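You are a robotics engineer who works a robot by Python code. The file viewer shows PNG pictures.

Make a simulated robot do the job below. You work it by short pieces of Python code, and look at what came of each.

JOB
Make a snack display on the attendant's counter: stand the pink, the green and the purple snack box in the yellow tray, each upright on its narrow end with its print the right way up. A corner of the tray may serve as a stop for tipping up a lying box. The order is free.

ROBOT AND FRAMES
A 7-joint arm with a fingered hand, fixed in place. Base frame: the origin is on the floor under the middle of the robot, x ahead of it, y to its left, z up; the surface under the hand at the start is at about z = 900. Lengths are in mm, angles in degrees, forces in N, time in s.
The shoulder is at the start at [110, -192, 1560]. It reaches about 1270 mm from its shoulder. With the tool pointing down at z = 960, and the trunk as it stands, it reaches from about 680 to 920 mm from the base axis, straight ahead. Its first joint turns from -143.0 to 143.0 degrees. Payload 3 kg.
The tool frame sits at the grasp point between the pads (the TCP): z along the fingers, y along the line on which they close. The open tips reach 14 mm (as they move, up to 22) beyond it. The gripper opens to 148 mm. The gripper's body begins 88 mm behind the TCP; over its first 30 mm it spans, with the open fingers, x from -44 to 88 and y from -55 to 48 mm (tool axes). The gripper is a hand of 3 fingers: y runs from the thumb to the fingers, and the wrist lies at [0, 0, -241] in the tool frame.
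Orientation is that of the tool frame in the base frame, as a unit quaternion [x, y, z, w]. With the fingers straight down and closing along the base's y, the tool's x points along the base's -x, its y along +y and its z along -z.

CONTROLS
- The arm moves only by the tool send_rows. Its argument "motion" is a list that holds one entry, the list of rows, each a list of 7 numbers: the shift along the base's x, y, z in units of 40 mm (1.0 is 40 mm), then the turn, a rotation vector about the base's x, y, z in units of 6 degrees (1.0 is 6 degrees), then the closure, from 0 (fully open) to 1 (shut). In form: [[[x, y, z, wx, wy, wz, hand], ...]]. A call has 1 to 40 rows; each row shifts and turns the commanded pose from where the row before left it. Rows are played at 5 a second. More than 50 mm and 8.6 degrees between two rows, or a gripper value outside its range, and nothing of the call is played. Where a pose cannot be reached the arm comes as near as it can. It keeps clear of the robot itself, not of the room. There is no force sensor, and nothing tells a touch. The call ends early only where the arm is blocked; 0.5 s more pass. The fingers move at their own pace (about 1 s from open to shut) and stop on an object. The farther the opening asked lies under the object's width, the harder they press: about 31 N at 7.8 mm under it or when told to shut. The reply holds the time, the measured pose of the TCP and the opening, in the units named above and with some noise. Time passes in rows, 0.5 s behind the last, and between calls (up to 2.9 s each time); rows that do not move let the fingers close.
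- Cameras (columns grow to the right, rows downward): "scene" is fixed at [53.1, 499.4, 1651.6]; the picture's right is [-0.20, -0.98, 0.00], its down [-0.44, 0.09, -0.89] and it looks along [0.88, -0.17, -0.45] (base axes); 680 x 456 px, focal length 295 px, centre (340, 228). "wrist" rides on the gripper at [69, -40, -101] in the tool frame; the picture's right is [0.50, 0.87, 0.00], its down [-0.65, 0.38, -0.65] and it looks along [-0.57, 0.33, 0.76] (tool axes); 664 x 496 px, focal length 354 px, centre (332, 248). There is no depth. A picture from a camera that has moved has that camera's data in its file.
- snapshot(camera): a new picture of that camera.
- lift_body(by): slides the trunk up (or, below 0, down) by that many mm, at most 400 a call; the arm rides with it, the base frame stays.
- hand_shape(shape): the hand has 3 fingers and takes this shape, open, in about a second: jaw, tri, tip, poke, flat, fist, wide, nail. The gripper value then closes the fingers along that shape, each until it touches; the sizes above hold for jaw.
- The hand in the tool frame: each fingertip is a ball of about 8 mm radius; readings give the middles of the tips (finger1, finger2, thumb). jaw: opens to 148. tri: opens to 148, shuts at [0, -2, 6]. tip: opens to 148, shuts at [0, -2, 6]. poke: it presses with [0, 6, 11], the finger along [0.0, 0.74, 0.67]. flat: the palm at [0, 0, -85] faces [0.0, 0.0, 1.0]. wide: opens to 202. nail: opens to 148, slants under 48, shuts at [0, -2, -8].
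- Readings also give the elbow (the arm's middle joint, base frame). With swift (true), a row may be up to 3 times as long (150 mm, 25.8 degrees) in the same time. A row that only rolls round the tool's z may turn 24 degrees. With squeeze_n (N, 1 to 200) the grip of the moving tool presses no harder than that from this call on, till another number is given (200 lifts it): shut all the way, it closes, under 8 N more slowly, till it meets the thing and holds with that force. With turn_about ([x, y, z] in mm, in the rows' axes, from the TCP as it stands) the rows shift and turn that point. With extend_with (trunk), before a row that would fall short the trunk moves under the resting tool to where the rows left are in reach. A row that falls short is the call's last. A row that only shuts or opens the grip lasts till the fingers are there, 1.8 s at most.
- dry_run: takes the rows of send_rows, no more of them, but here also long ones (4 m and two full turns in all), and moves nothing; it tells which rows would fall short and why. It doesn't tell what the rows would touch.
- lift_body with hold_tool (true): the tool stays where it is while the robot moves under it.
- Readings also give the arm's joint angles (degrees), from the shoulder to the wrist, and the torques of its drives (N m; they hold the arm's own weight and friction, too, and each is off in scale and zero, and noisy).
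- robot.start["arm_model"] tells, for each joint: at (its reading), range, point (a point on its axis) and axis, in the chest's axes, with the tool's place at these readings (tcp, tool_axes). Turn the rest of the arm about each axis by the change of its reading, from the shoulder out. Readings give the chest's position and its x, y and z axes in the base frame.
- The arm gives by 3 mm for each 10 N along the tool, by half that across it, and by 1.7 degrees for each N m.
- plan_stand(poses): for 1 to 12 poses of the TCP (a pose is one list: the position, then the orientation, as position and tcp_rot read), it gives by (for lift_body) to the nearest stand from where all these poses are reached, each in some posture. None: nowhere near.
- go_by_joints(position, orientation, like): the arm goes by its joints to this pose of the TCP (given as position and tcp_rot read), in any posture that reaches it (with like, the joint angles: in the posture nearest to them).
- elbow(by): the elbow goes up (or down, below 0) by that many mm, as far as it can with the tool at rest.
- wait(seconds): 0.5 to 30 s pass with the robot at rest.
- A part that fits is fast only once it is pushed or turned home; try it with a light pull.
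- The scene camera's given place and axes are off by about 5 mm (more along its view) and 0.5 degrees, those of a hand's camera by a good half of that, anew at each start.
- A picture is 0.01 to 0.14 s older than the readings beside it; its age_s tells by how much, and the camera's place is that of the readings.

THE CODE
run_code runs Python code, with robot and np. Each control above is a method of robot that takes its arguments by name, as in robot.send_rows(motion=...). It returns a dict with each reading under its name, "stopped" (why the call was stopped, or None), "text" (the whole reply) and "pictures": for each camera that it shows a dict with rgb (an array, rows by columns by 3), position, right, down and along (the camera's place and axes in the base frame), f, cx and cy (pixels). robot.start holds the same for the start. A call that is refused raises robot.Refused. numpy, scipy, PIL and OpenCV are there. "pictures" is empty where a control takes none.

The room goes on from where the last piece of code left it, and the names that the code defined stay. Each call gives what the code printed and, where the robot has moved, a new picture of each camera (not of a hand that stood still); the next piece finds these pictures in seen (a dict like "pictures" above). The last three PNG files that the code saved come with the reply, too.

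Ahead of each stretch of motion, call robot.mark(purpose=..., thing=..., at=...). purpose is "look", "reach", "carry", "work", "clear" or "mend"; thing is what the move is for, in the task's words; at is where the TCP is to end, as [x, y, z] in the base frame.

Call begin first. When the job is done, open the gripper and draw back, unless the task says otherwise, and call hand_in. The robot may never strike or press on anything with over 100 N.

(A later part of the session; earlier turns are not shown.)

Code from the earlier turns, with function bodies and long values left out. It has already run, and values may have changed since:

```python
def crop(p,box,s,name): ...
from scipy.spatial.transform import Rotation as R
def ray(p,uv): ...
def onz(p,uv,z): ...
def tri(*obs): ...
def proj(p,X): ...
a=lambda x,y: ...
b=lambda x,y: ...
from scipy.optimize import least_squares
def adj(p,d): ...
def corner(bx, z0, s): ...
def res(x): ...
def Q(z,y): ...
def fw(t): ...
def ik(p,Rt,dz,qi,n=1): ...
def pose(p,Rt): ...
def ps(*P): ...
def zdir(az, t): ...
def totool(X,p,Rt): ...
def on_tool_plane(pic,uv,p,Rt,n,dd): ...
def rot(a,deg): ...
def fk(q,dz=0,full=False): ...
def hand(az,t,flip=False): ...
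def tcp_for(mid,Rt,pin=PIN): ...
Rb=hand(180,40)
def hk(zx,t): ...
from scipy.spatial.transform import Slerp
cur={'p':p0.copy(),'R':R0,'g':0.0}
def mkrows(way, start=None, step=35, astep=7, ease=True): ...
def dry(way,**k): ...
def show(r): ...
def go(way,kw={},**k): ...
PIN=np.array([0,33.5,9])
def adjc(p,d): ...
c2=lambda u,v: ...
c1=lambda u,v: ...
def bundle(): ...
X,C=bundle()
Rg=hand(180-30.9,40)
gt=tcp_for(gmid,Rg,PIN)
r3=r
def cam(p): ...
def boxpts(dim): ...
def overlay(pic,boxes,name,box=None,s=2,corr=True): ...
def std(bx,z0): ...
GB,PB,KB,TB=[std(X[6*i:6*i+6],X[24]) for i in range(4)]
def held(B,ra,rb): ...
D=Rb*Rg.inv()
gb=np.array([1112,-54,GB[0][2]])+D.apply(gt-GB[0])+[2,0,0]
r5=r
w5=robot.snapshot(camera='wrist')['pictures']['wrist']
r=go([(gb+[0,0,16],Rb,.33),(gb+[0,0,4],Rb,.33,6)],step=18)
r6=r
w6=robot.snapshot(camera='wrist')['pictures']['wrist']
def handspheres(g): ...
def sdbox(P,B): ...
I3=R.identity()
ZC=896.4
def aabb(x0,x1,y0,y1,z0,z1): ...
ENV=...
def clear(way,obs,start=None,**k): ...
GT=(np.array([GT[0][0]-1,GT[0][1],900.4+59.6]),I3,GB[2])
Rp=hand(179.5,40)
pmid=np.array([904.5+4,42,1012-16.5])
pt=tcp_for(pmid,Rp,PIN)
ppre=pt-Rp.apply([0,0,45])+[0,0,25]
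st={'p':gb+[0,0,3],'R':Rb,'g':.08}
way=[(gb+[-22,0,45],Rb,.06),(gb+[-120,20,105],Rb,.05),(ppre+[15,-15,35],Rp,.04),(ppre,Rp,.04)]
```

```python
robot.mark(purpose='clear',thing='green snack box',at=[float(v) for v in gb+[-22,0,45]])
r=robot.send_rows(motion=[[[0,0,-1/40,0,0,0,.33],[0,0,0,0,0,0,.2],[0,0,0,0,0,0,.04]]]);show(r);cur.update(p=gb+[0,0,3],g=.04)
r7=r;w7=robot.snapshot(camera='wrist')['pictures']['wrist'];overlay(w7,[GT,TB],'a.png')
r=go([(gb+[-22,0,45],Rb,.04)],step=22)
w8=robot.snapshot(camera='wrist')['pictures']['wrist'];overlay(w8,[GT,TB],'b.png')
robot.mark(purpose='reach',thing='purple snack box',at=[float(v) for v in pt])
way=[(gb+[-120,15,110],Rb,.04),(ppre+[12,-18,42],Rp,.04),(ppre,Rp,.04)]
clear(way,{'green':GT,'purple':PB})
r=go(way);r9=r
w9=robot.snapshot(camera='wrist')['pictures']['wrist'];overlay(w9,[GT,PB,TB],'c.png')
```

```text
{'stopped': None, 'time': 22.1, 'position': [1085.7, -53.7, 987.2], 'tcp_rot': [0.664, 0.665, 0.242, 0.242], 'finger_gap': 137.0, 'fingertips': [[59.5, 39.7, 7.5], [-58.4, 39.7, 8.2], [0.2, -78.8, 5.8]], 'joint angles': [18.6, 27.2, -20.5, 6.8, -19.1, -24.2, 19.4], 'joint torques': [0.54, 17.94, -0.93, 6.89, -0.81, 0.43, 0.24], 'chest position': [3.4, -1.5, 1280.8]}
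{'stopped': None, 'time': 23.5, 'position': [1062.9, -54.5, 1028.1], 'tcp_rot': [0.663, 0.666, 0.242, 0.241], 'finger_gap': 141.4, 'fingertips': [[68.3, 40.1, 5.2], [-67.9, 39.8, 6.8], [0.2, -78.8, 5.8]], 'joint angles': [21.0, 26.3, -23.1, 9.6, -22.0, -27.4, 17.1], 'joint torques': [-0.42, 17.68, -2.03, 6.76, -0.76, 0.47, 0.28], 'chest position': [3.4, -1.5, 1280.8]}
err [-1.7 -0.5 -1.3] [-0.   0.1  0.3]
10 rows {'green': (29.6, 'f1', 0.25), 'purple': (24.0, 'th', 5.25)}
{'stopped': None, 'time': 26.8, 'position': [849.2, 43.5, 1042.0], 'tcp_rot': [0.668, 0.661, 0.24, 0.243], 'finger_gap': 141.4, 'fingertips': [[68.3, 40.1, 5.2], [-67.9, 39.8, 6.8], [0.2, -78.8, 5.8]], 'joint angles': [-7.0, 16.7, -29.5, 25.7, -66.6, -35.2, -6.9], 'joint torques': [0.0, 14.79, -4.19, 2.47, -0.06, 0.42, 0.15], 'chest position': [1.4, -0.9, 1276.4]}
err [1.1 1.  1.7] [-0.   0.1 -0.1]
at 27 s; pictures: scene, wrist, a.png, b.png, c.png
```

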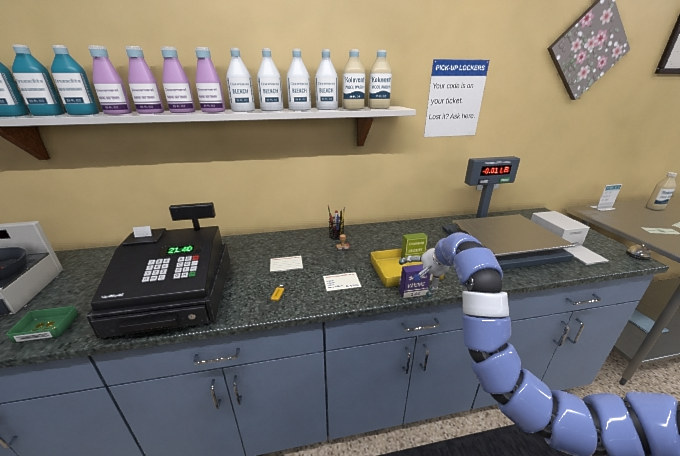

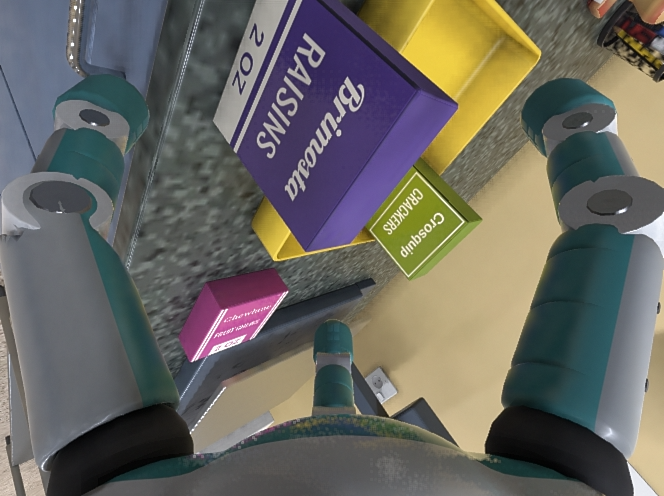

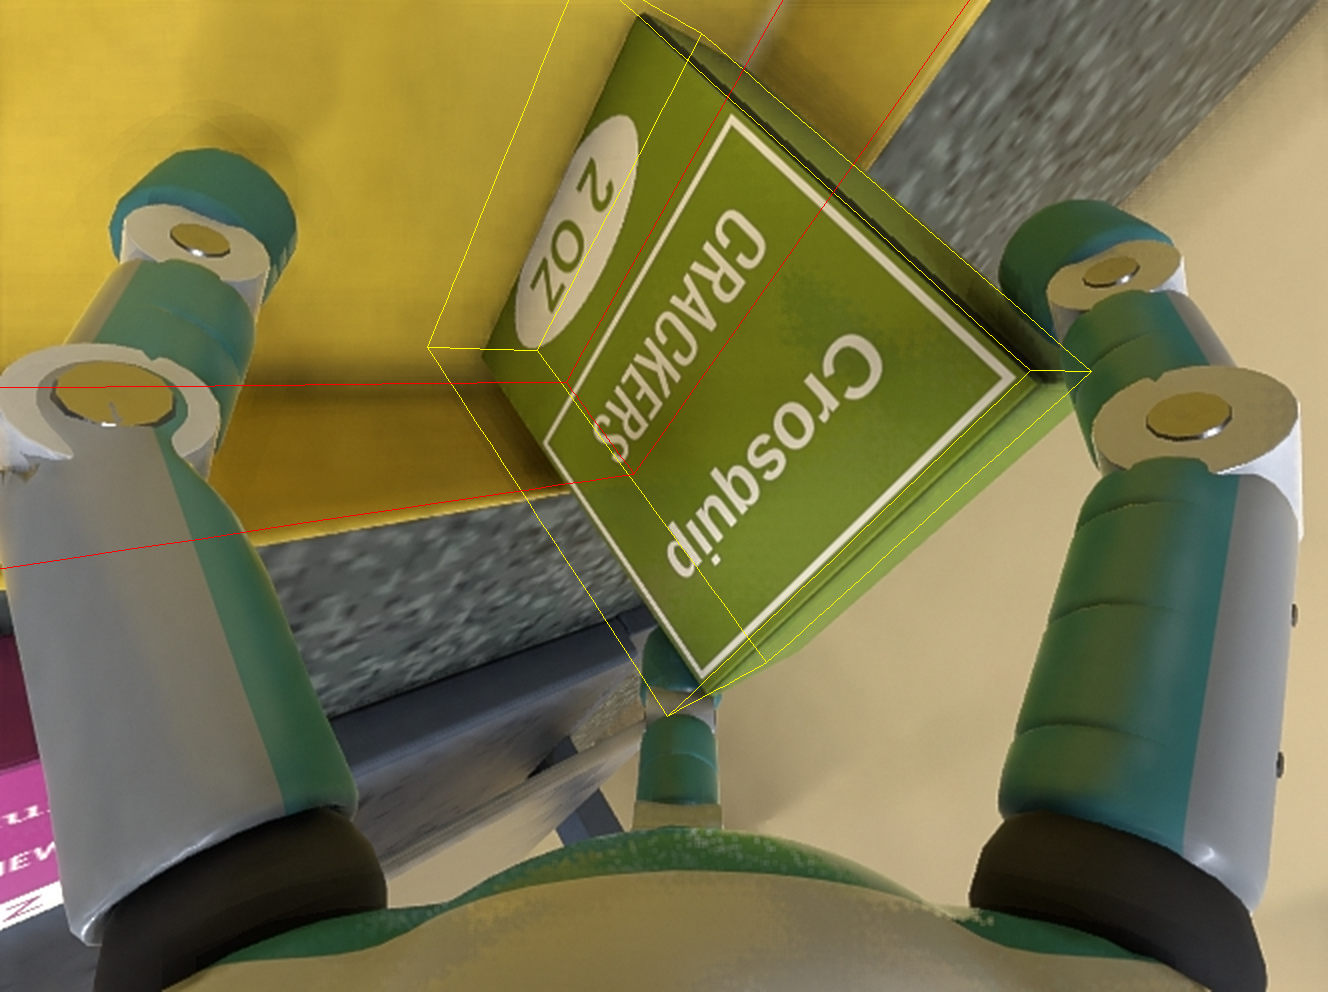

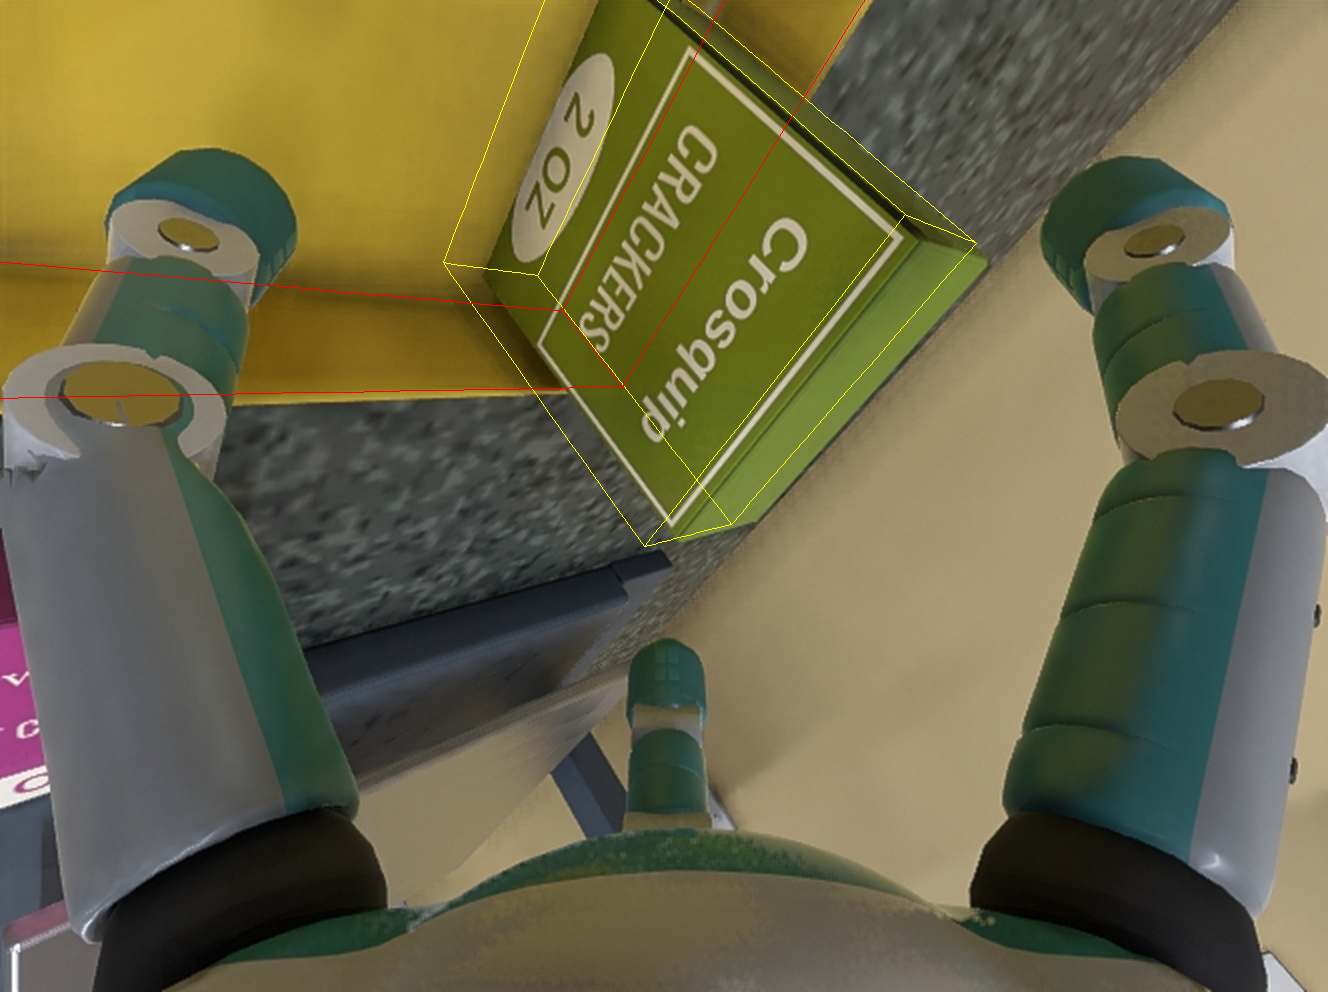

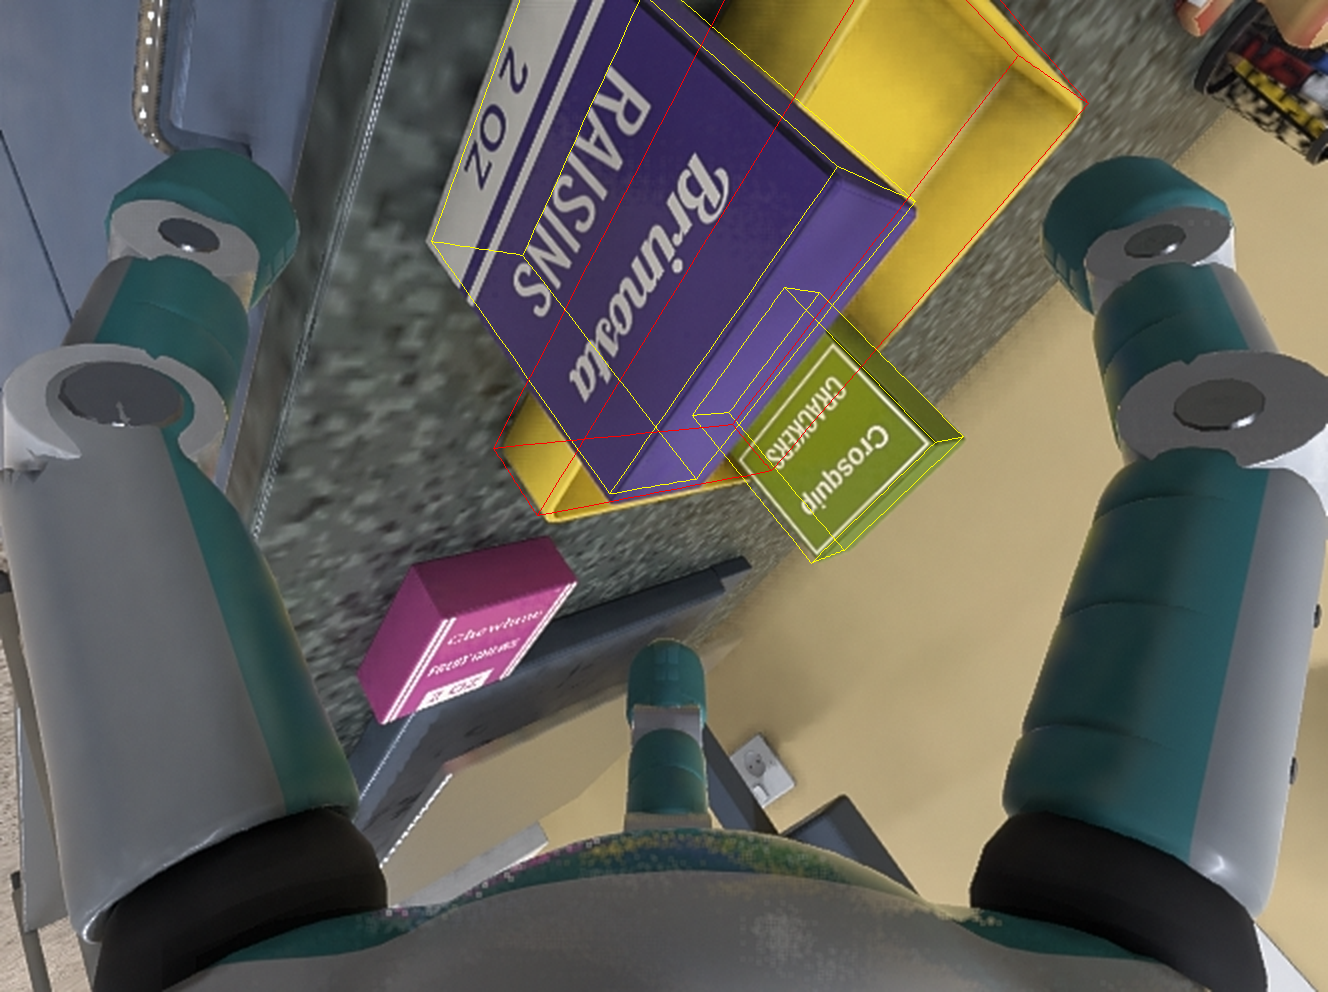

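```python
PIN=np.array([0,31.5,5.5])
pmid=np.array([904.5+1.5,41.5,1012-16]);pt=tcp_for(pmid,Rp,PIN);print(pt)
robot.mark(purpose='reach',thing='purple snack box',at=[float(v) for v in pt])
r=go([(pt-Rp.apply([0,0,18])+[0,0,6],Rp,0.04),(pt,Rp,0.06,12)],step=22)
r=robot.send_rows(motion=[[[0,0,0,0,0,0,g] for g in (0.18,0.32)]],squeeze_n=18);cur['g']=0.32;show(r);r10=r
w10=robot.snapshot(camera='wrist')['pictures']['wrist'];overlay(w10,[PB,TB,KB],'a.png')
```

```text
[878.3  41.7 980. ]
{'stopped': None, 'time': 28.1, 'position': [877.4, 41.3, 980.3], 'tcp_rot': [0.667, 0.663, 0.239, 0.242], 'finger_gap': 139.6, 'fingertips': [[66.6, 39.1, 5.7], [-67.2, 37.9, 6.3], [-0.5, -77.5, 5.8]], 'joint angles': [-2.6, 15.2, -28.9, 23.9, -60.5, -32.8, -2.8], 'joint torques': [0.59, 14.68, -5.27, 3.33, -0.15, 0.31, 0.22], 'chest position': [1.5, -0.9, 1276.4]}
err [-0.9 -0.4  0.3] [-0.1  0.2  0.1]
{'stopped': None, 'time': 30.9, 'position': [878.5, 41.8, 980.4], 'tcp_rot': [0.667, 0.663, 0.239, 0.242], 'finger_gap': 105.1, 'fingertips': [[54.5, 30.4, 4.7], [-53.8, 29.8, 4.4], [0.9, -57.9, 5.9]], 'joint angles': [-2.5, 15.1, -28.9, 23.9, -60.5, -32.8, -2.7], 'joint torques': [0.47, 15.74, -5.0, 4.87, -0.27, 0.72, 0.3], 'chest position': [1.5, -0.9, 1276.4]}
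at 31 s; pictures: scene, wrist, a.png
```

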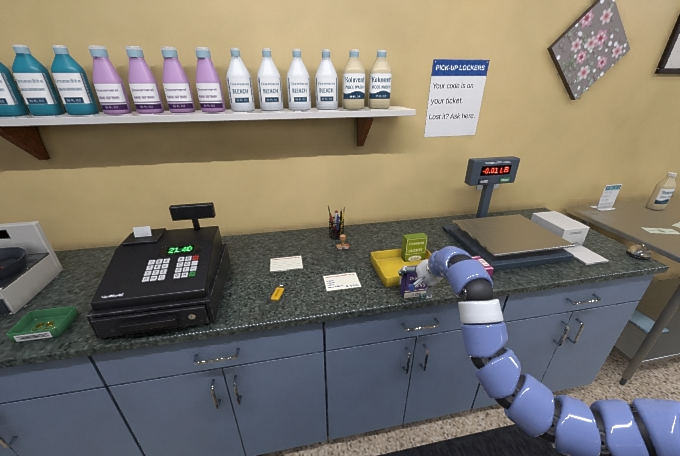

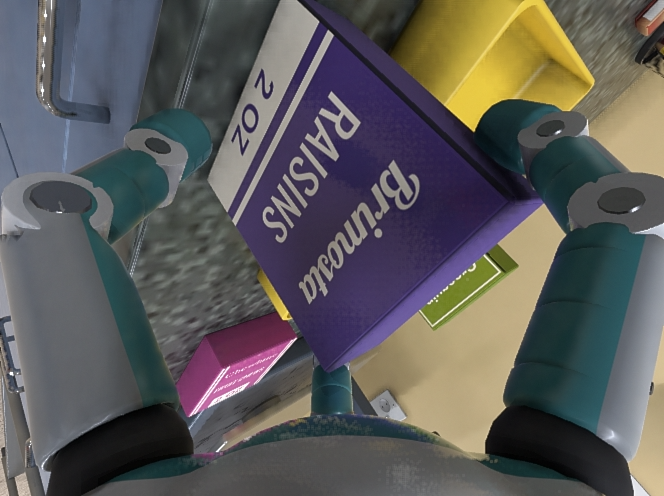

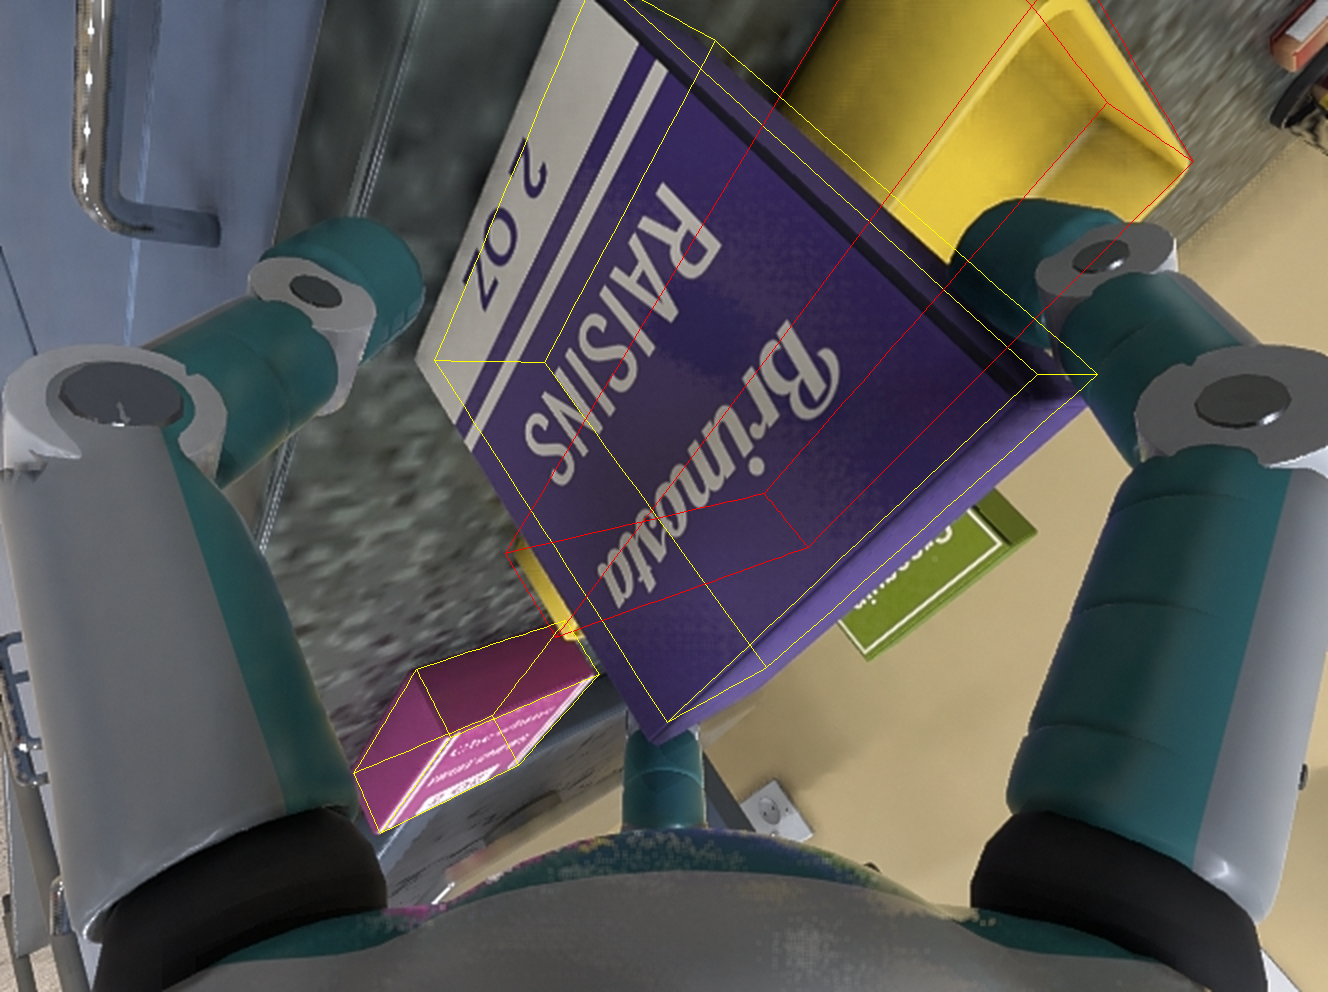

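```python
def fitbox(B,obs,free=(1,1,1,1,1,1)):
    bp=boxpts(B[2]);free=np.array(free,bool)
    def mk(v):
        d=np.zeros(6);d[free]=v;return (B[0]+d[:3],R.from_rotvec(np.radians(d[3:]))*B[1],B[2]),d
    def res(v):
        b_,d=mk(v);return np.r_[np.concatenate([proj(c,b_[0]+b_[1].apply(bp[s]))-uv for c,s,uv in obs]),d*0.02]
    f=least_squares(res,np.zeros(free.sum()));b_,d=mk(f.x);print('ctr',b_[0],'shift/rot',d,'rms',np.sqrt(np.mean(f.fun**2)).round(2));return b_
h=lambda u,v:np.array([u/2,v/2])
c10=cam(w10);c9=cam(w9)
PH=fitbox(PB,[(c10,(-1,-1,0),h(415,358)),(c10,(-1,-1,1),h(655,746)),(c10,(-1,1,1),h(1020,400)),(c10,(1,1,1),h(1087,403))])
GT=fitbox(GT,[(cam(w8),(-1,-1,0),h(487,278)),(cam(w8),(-1,-1,1),h(672,541)),(cam(w8),(-1,1,1),h(919,238)),(cam(w8),(1,1,1),h(990,263)),(cam(w8),(1,-1,1),h(752,522)),(c9,(-1,-1,1),h(820,560)),(c9,(1,1,1),h(966,440))])
print('far left',tri((c9,h(1087,104)),(c10,h(1193,165)),(C['s'],a(122,257))),onz(c9,h(1087,104),941.4))
print('near right',onz(c9,h(550,522),941.4),'near left',onz(c10,h(1045,-3),941.4))
print('right rim',onz(cam(w8),h(240,406),941.4),onz(cam(w6),h(255,541),941.4),'far rim',onz(cam(w8),h(868,0),941.4),onz(cam(w7),h(985,0),941.4),onz(cam(w6),h(972,0),941.4))
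print('left rim',onz(c10,h(1100,8),941.4),onz(c9,h(995,0),941.4),'near rim',onz(c10,h(893,198),941.4),onz(c10,h(1035,15),941.4))
```

```text
ctr [899.8  39.8 955.7] shift/rot [-4.7 -2.1  1.5  1.   0.2 -0.5] rms 1.96
ctr [1130.9  -55.1  959.6] shift/rot [16.5 -3.3 -0.4 -0.  -1.9  0.3] rms 0.59
far left (array([1161.9,  142.3,  939.8]), [0.5, 1.8, 1.8]) [1156.7  141.5  941.4]
near right [ 968.4 -125.9  941.4] near left [958.7 134.5 941.4]
right rim [1026.6 -122.1  941.4] [1041.8 -122.   941.4] far rim [1158.6   22.2  941.4] [1162.9   34.8  941.4] [1159.9   34.7  941.4]
left rim [985.  141.5 941.4] [1024.4  140.9  941.4] near rim [959.   86.6 941.4] [960.1 131.3 941.4]
at 31 s; pictures: none, as the robot has not moved
```

```python
TB=aabb(959,1160,-122,141,ZC,941.4)
ENV.update({'near':aabb(958,964,-122,142,ZC,942),'far':aabb(1154,1161,-122,142,ZC,942),'right':aabb(958,1161,-123,-116,ZC,942),'left':aabb(958,1161,135,142,ZC,942)})
GT=(GT[0],I3,GT[2])
D=Rb*Rp.inv();pb=np.array([1115,77,900.4+57.8])+D.apply(np.array(r10['position'])-PH[0]);print(pb)
way=[(pt+[0,0,22],Rp,.32,11),(pt+[12,2,70],Rp,.32,22),(pb+[-25,0,68],Rb,.32),(pb+[0,0,52],Rb,.32,20)]
clear(way+[(pb,Rb,.32),(pb,Rb,.06)],{'green':GT},step=28)
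rows,PP,RR=mkrows(way,step=28);print(PP+(PH[0]-pt)+[19,0,-58])
rr=robot.dry_run(motion=[mkrows(way+[(pb,Rb,.32)],step=28)[0]]);print(rr['text'])
if 'every row' in rr['text']:
    robot.mark(purpose='carry',thing='purple snack box',at=[float(v) for v in pb])
    r=go(way,step=28);r11=r
    w11=robot.snapshot(camera='wrist')['pictures']['wrist'];overlay(w11,[held(PH,r10,r11),TB,GT],'a.png')
```

```text
[1093.7   78.8  982.9]
16 rows {'counter': (23.5, 'th', 16), 'floor': (19.4, 'th', 16), 'green': (9.0, 'f2', 16)}
[[ 918.8   39.8  897.7]
 [ 918.8   39.8  901.3]
 [ 918.8   39.8  911.6]
 [ 919.2   39.9  926.5]
 [ 923.6   40.6  952.3]
 [ 930.7   41.8  967.7]
 [ 943.8   44.7  968. ]
 [ 966.5   50.1  968.2]
 [ 995.5   57.   968.4]
 [1027.6   64.3  968.5]
 [1059.6   70.7  968.6]
 [1088.3   75.3  968.6]
 [1110.6   76.9  968.6]
 [1127.    76.9  959.2]
 [1134.1   76.9  952.6]]
every row is in reach
fingertips at the last pose, as now bent (base frame): [[1121.0, 133.0, 999.0], [1120.0, 24.0, 998.0], [1053.0, 78.0, 941.0]]
{'stopped': None, 'time': 35.4, 'position': [1093.8, 79.8, 1035.5], 'tcp_rot': [0.665, 0.664, 0.241, 0.241], 'finger_gap': 104.4, 'fingertips': [[53.7, 29.7, 6.5], [-53.8, 30.1, 6.0], [0.9, -57.9, 5.9]], 'joint angles': [-6.2, 31.1, -9.2, 2.5, -16.1, -22.2, 26.4], 'joint torques': [-0.01, 24.18, 0.97, 9.41, -0.94, 0.79, 0.28], 'chest position': [3.2, -0.8, 1298.4]}
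err [0.1 1.  0.6] [ 0.   0.1 -0.1]
at 35 s; pictures: scene, wrist, a.png
```

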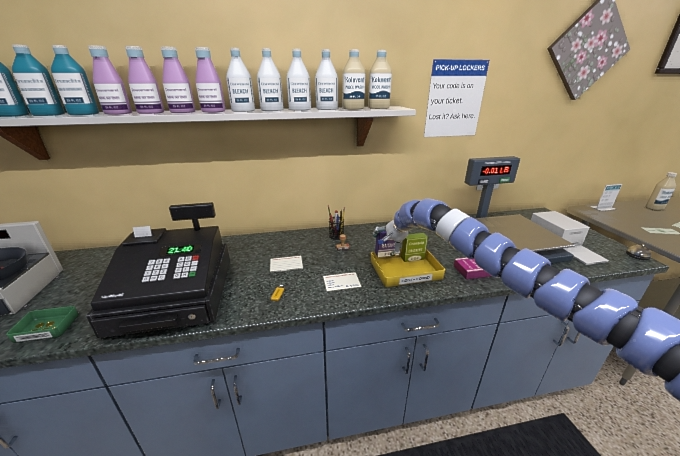

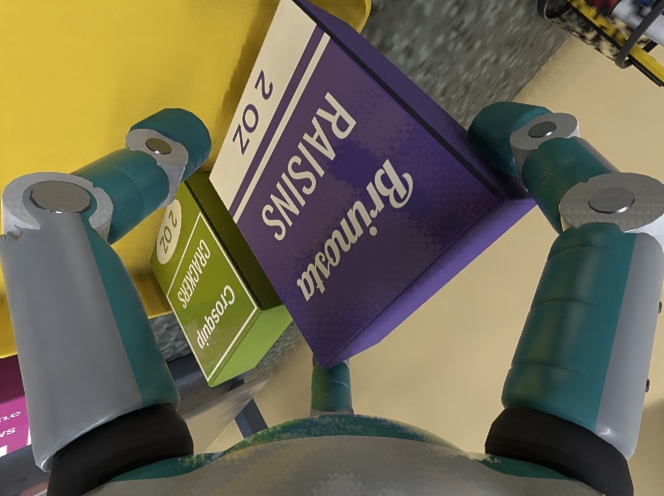

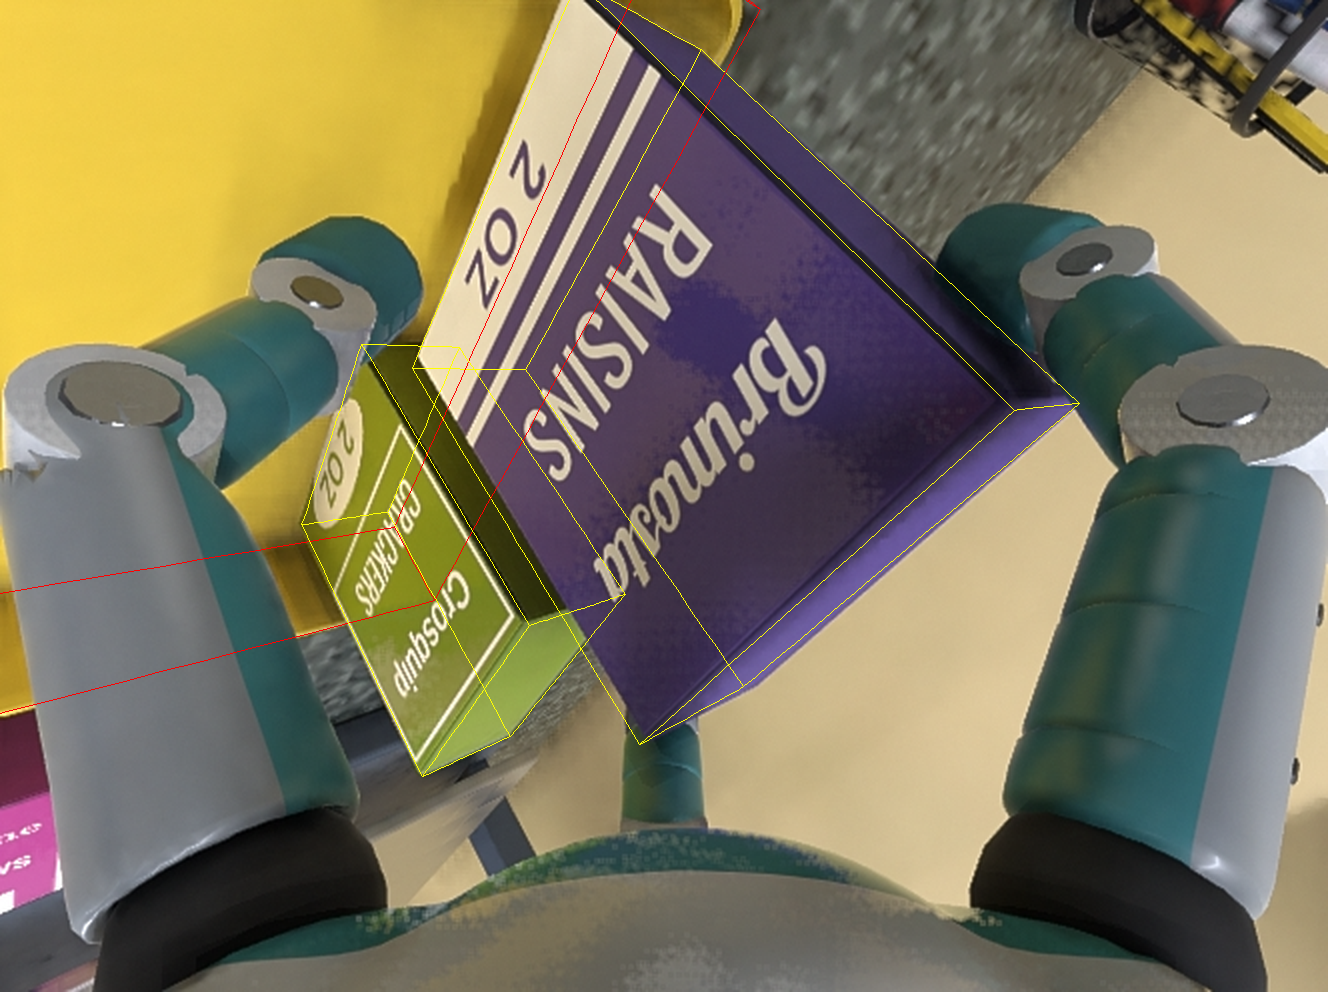

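```python
pb=pb+[2,-2,0.5]
robot.mark(purpose='carry',thing='purple snack box',at=[float(v) for v in pb])
r=go([(pb+[0,0,12],Rb,.32),(pb,Rb,.32,6)],step=18);r12=r
w12=robot.snapshot(camera='wrist')['pictures']['wrist'];overlay(w12,[held(PH,r10,r12),TB,GT],'a.png')
robot.mark(purpose='clear',thing='purple snack box',at=[float(v) for v in pb+[-25,0,45]])
dd=Rb.apply([0,-1,0])
r=robot.send_rows(motion=[[list(map(float,dd*1.5/40))+[0,0,0,.25],list(map(float,dd*1.5/40))+[0,0,0,.18],[0,0,0,0,0,0,.18],[0,0,0,0,0,0,.18]]]);show(r);cur.update(p=pb+3*dd,g=.18)
w13=robot.snapshot(camera='wrist')['pictures']['wrist'];overlay(w13,[held(PH,r10,r12),TB,GT],'b.png')
```

```text
{'stopped': None, 'time': 37.0, 'position': [1095.1, 78.5, 984.3], 'tcp_rot': [0.664, 0.665, 0.242, 0.242], 'finger_gap': 104.1, 'fingertips': [[53.8, 30.9, 6.2], [-51.2, 30.6, 5.8], [0.9, -57.9, 5.9]], 'joint angles': [-7.3, 30.1, -8.3, 2.0, -17.2, -20.5, 27.1], 'joint torques': [0.54, 17.62, 1.64, 3.65, -0.82, -1.28, 0.29], 'chest position': [3.0, -0.8, 1298.5]}
err [-0.6  1.7  0.9] [-0.  -0.   0.1]
{'stopped': None, 'time': 38.4, 'position': [1093.1, 77.0, 982.3], 'tcp_rot': [0.664, 0.665, 0.242, 0.242], 'finger_gap': 118.9, 'fingertips': [[52.3, 35.0, 8.5], [-53.1, 34.9, 7.6], [-0.2, -67.9, 5.4]], 'joint angles': [-6.6, 29.4, -8.9, 2.9, -17.7, -21.2, 26.7], 'joint torques': [0.73, 15.48, 0.74, 1.33, -0.75, -1.43, 0.24], 'chest position': [2.8, -0.8, 1298.4]}
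at 38 s; pictures: scene, wrist, a.png, b.png
```

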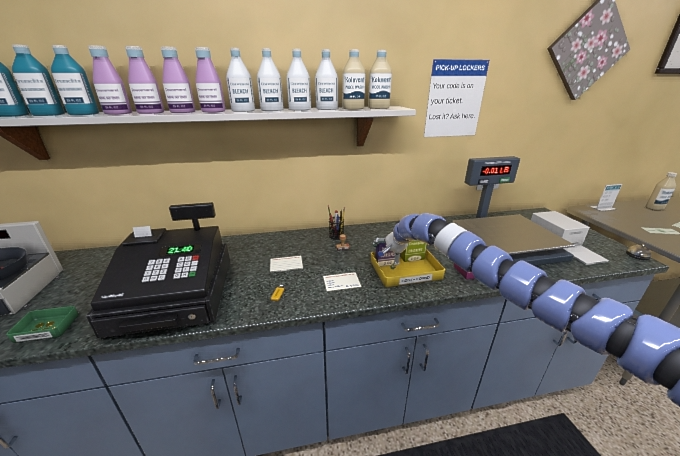

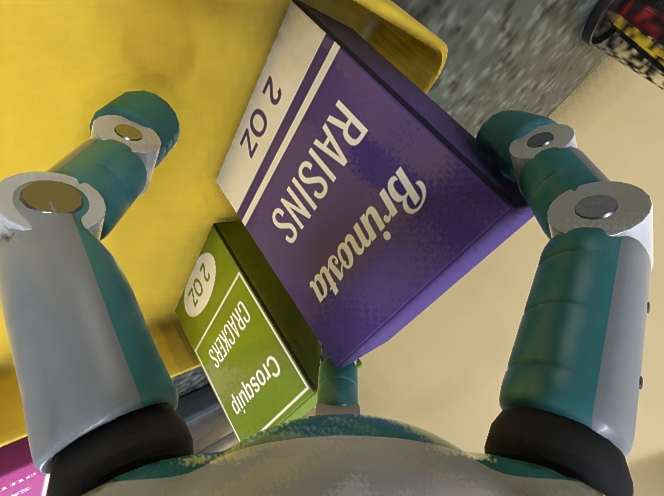

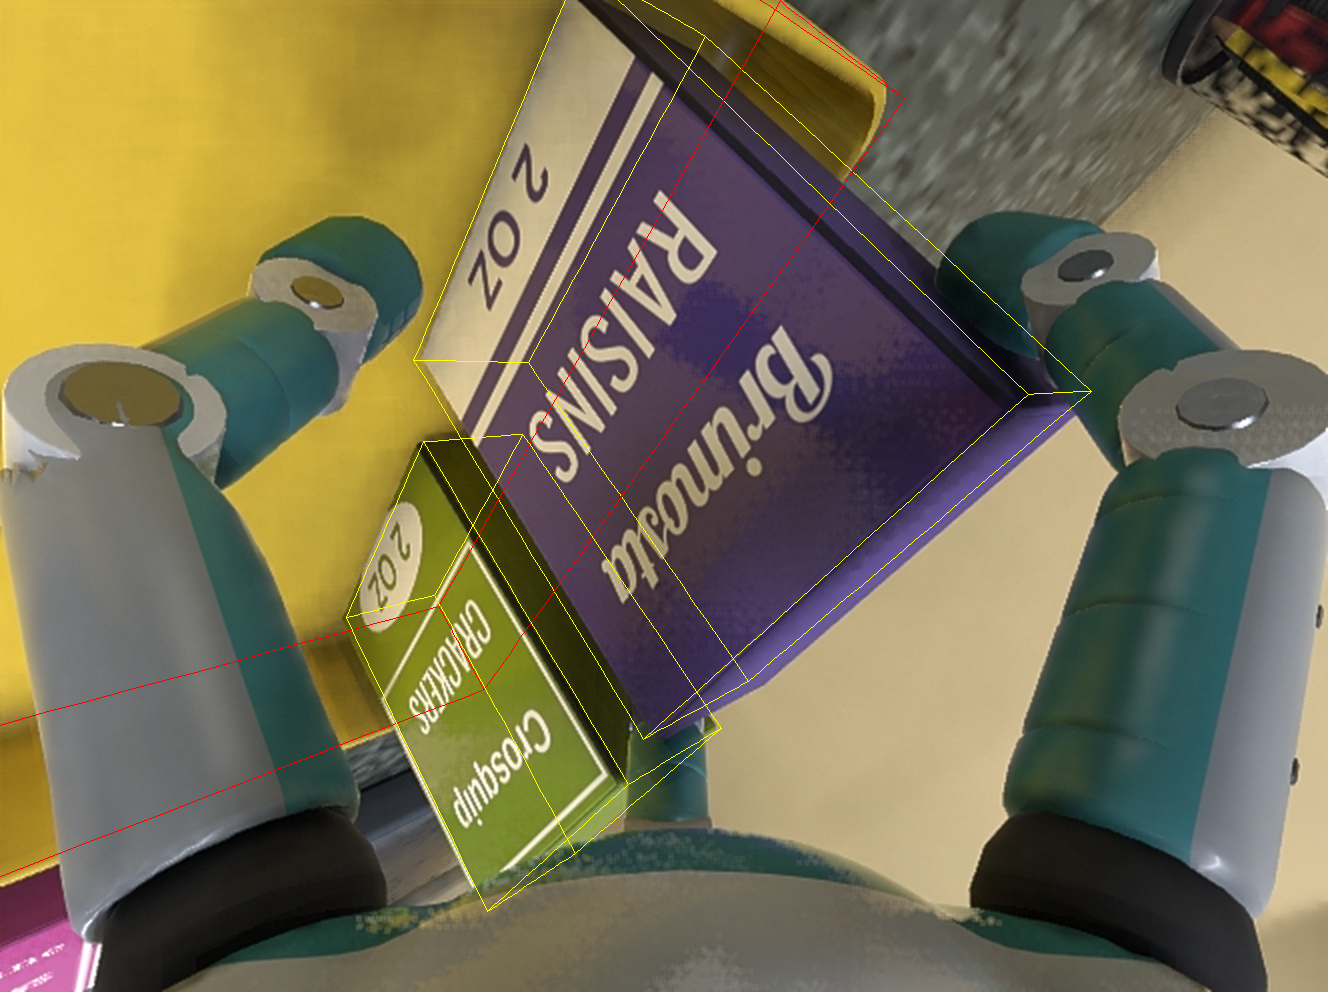

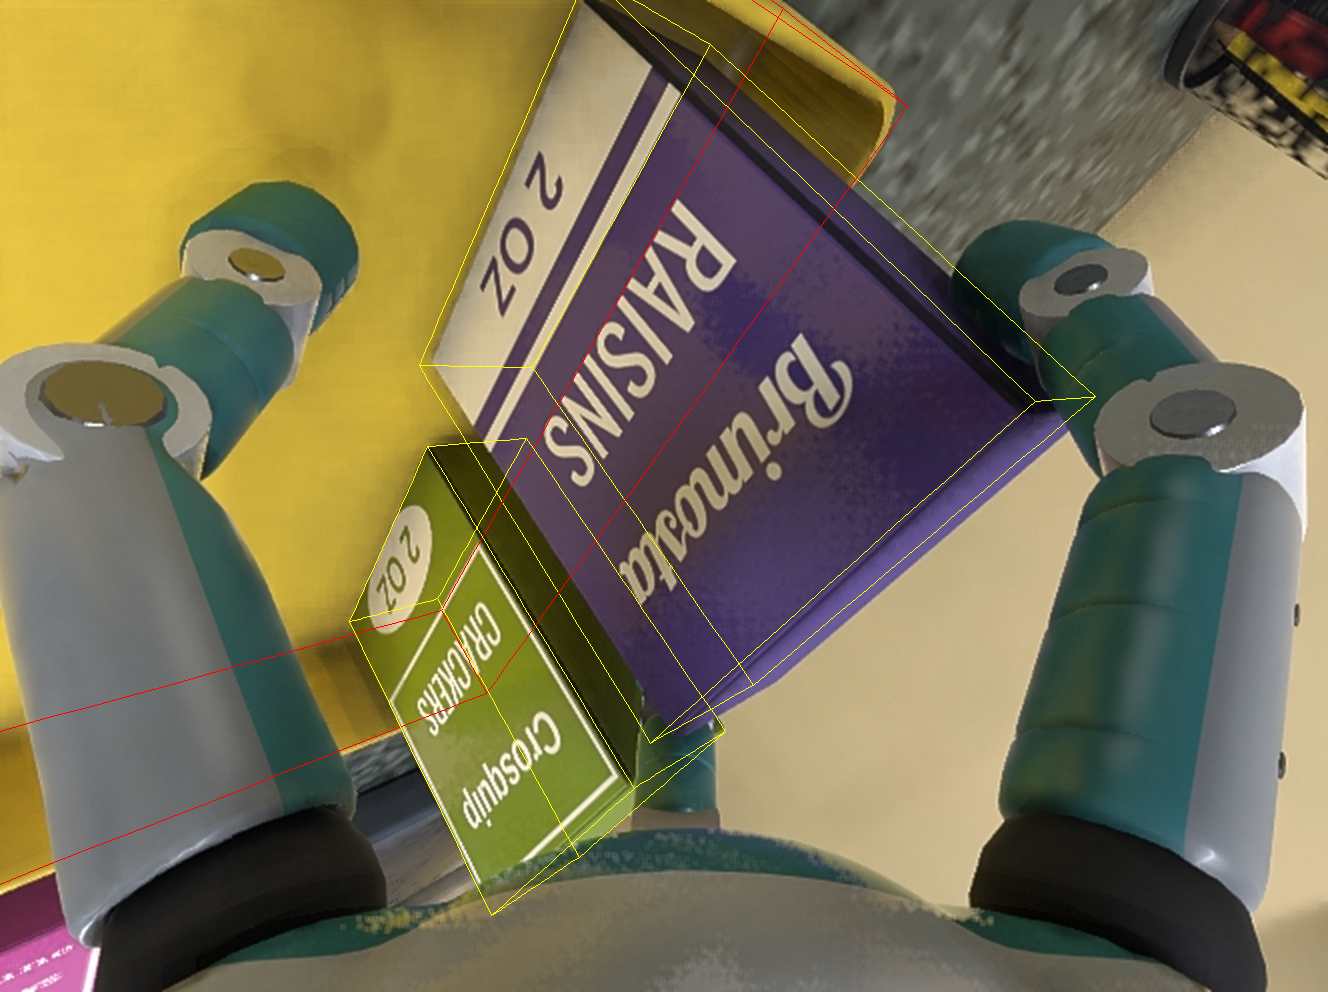

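```python
r=robot.send_rows(motion=[[[-1.5/40,0,0,0,0,0,.12],[-1.5/40,0,0,0,0,0,.06],[0,0,0,0,0,0,.06],[0,0,0,0,0,0,.06]]]);show(r);cur.update(p=cur['p']+[-3,0,0],g=.06)
w14=robot.snapshot(camera='wrist');print(w14.get('fingertips'));w14=w14['pictures']['wrist'];overlay(w14,[held(PH,r10,r12),TB,GT],'b.png')
```

```text
{'stopped': None, 'time': 40.5, 'position': [1090.5, 76.5, 981.5], 'tcp_rot': [0.665, 0.664, 0.242, 0.242], 'finger_gap': 139.1, 'fingertips': [[66.8, 39.5, 5.8], [-67.2, 39.1, 5.9], [0.7, -76.9, 6.1]], 'joint angles': [-6.1, 29.0, -9.2, 3.5, -18.0, -21.6, 26.5], 'joint torques': [0.36, 22.93, 0.35, 7.68, -0.86, 0.45, 0.25], 'chest position': [3.1, -0.9, 1298.4]}
None
at 40 s; pictures: scene, wrist, b.png
```

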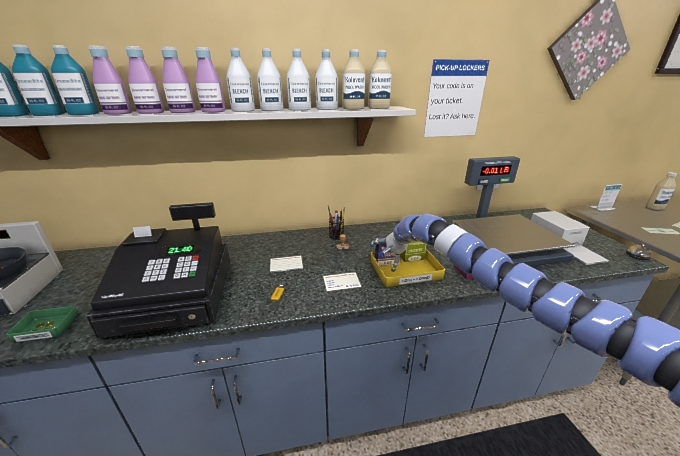

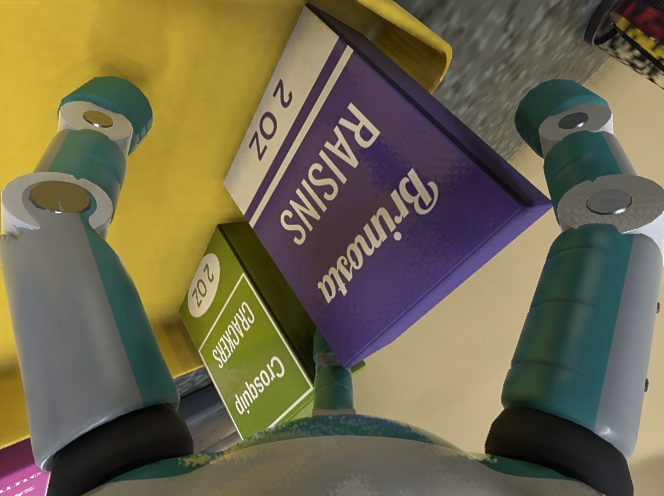

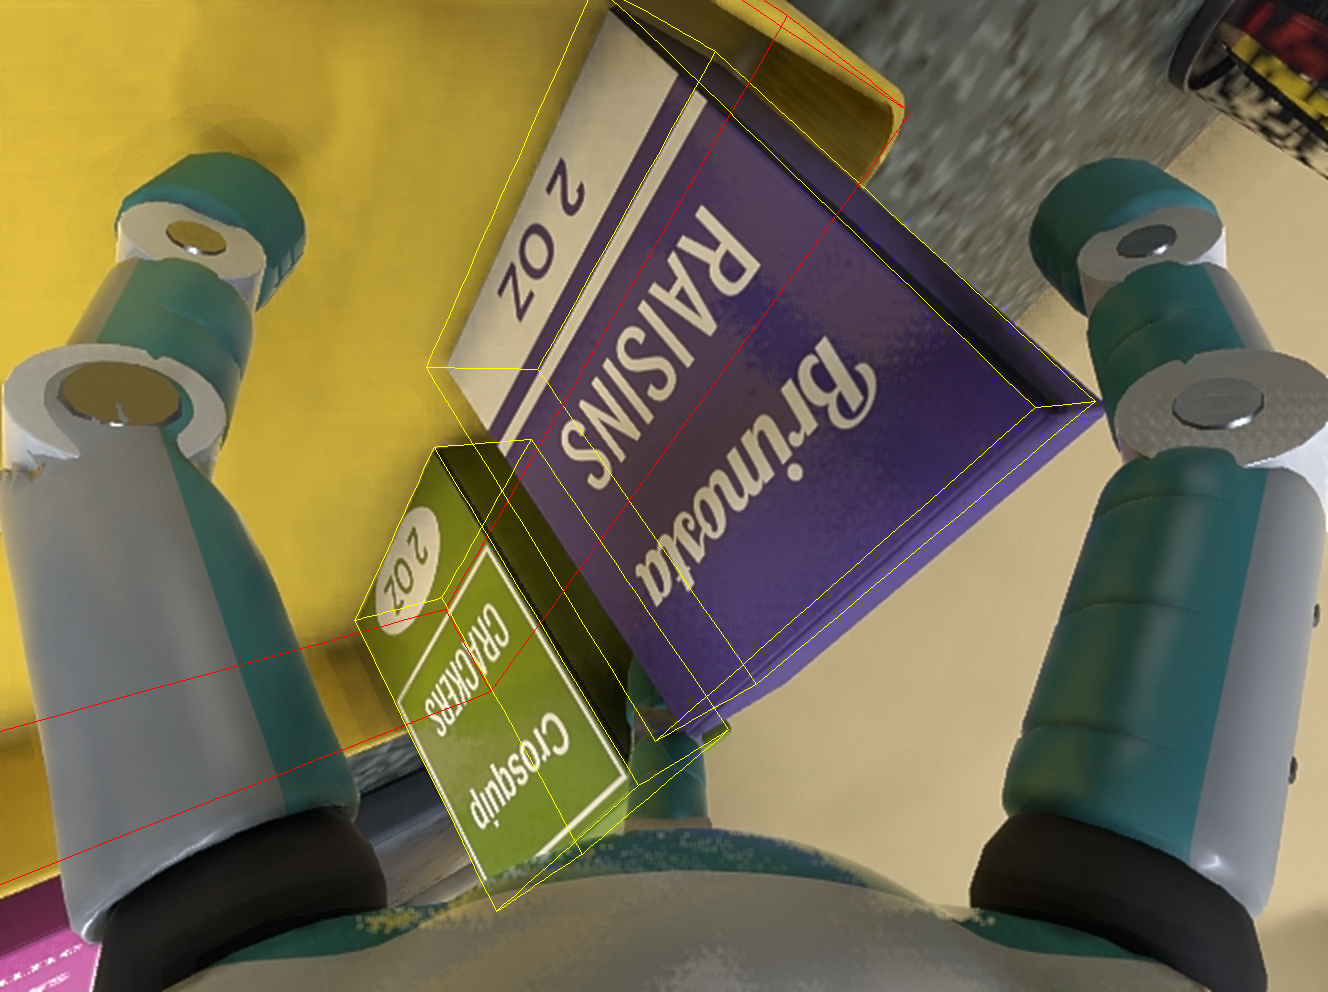

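```python
c14=cam(w14)
PT_=fitbox(held(PH,r10,r12),[(c14,(-1,-1,0),h(447,367)),(c14,(-1,-1,1),h(692,737)),(c14,(-1,1,0),h(608,9)),(c14,(1,1,1),h(1105,410)),(c14,(1,-1,1),h(782,675))])
PT_=(PT_[0],I3,PT_[2])
OPEN=np.array([0,41,6])
for az,t in ((104,50),(105,50),(106,50),(107,50),(108,50),(107,53)):
    Rk=hand(az,t,True);ax=-Rk.apply([1,0,0])
    far=np.array([1060,-233,914]);mid=far-71.5*ax;kt=tcp_for(mid,Rk,OPEN)
    kpre=kt+[-5,38,48]
    way=[(cur['p']+[-25,0,45],Rb,.06),(np.array([1010,10,1075]),Slerp([0,1],R.concatenate([Rb,Rk]))(.2),.03),(kpre+[-10,40,50],Rk,0),(kpre,Rk,0),(kt,Rk,0)]
    print(az,t,kt,mid);clear(way,{'green':GT,'purple':PT_,'pink':KB},astep=8)
    print(robot.dry_run(motion=[mkrows(way,astep=8)[0]])['text'].split('\n')[0])
```

```text
ctr [1123.6   75.4  961.6] shift/rot [ 7.1 -1.4  1.9  0.6  2.7  2.3] rms 1.53
104 50 [ 995.9 -271.4  949.3] [ 990.6 -250.3  914. ]
23 rows {'counter': (9.0, 'f1', 23), 'near': (44.5, 'th', 1.5), 'floor': (22.2, 'th', 0.25), 'plate': (24.2, 'th', 23), 'green': (7.0, 'f2', 0.25), 'purple': (1.3, 'f2', 0.25), 'pink': (-5.5, 'f2', 23)}
would fall short: row 12, 13, 14, 15, 16, 17, 18 (row 12: the arm can't take that pose from this posture; short by 5.0 mm and 2.0 degrees; another posture of the arm reaches the last pose; with extend_with the robot looks for a place from which the rows are in reach)
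105 50 [ 996.6 -272.5  949.3] [ 990.9 -251.5  914. ]
23 rows {'counter': (9.0, 'f1', 23), 'near': (44.4, 'th', 1.5), 'floor': (22.2, 'th', 0.25), 'plate': (23.6, 'th', 23), 'green': (7.0, 'f2', 0.25), 'purple': (1.3, 'f2', 0.25), 'pink': (-5.8, 'f2', 23)}
would fall short: row 13, 14, 15, 16, 17, 19 (row 13: the arm can't take that pose from this posture; short by 14.0 mm and 8.0 degrees; another posture of the arm reaches the last pose; with extend_with the robot looks for a place from which the rows are in reach)
106 50 [ 997.3 -273.6  949.3] [ 991.3 -252.7  914. ]
23 rows {'counter': (9.0, 'f1', 23), 'near': (44.4, 'th', 1.5), 'floor': (22.2, 'th', 0.25), 'plate': (23.0, 'th', 23), 'green': (7.0, 'f2', 0.25), 'purple': (1.3, 'f2', 0.25), 'pink': (-6.0, 'f2', 23)}
would fall short: row 14, 15 (row 14: the arm can't take that pose from this posture; short by 14.0 mm and 8.0 degrees; another posture of the arm reaches the last pose; with extend_with the robot looks for a place from which the rows are in reach)
107 50 [ 998.  -274.7  949.3] [ 991.6 -253.9  914. ]
23 rows {'counter': (9.0, 'f1', 23), 'near': (44.4, 'th', 1.5), 'floor': (22.2, 'th', 0.25), 'plate': (22.5, 'th', 23), 'green': (7.0, 'f2', 0.25), 'purple': (1.3, 'f2', 0.25), 'pink': (-6.3, 'f2', 23)}
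would fall short: row 14 (row 14: the arm can't take that pose from this posture; short by 7.0 mm and 4.0 degrees; another posture of the arm reaches the last pose; with extend_with the robot looks for a place from which the rows are in reach)
108 50 [ 998.7 -275.8  949.3] [ 992.  -255.1  914. ]
23 rows {'counter': (9.0, 'f1', 23), 'near': (44.4, 'th', 1.5), 'floor': (22.2, 'th', 0.25), 'plate': (22.0, 'th', 23), 'green': (7.0, 'f2', 0.25), 'purple': (1.3, 'f2', 0.25), 'pink': (-6.5, 'f2', 23)}
every row is in reach
107 53 [ 997.4 -272.9  950.4] [ 991.6 -253.9  914. ]
23 rows {'counter': (9.0, 'f1', 23), 'near': (44.4, 'th', 1.5), 'floor': (22.3, 'th', 0.25), 'plate': (28.7, 'th', 23), 'green': (7.0, 'f2', 0.25), 'purple': (1.3, 'f2', 0.25), 'pink': (-7.2, 'f2', 23)}
would fall short: row 13, 14 (row 13: the arm can't take that pose from this posture; short by 7.0 mm and 4.0 degrees; another posture of the arm reaches the last pose; with extend_with the robot looks for a place from which the rows are in reach)
at 40 s; pictures: scene, wrist
```

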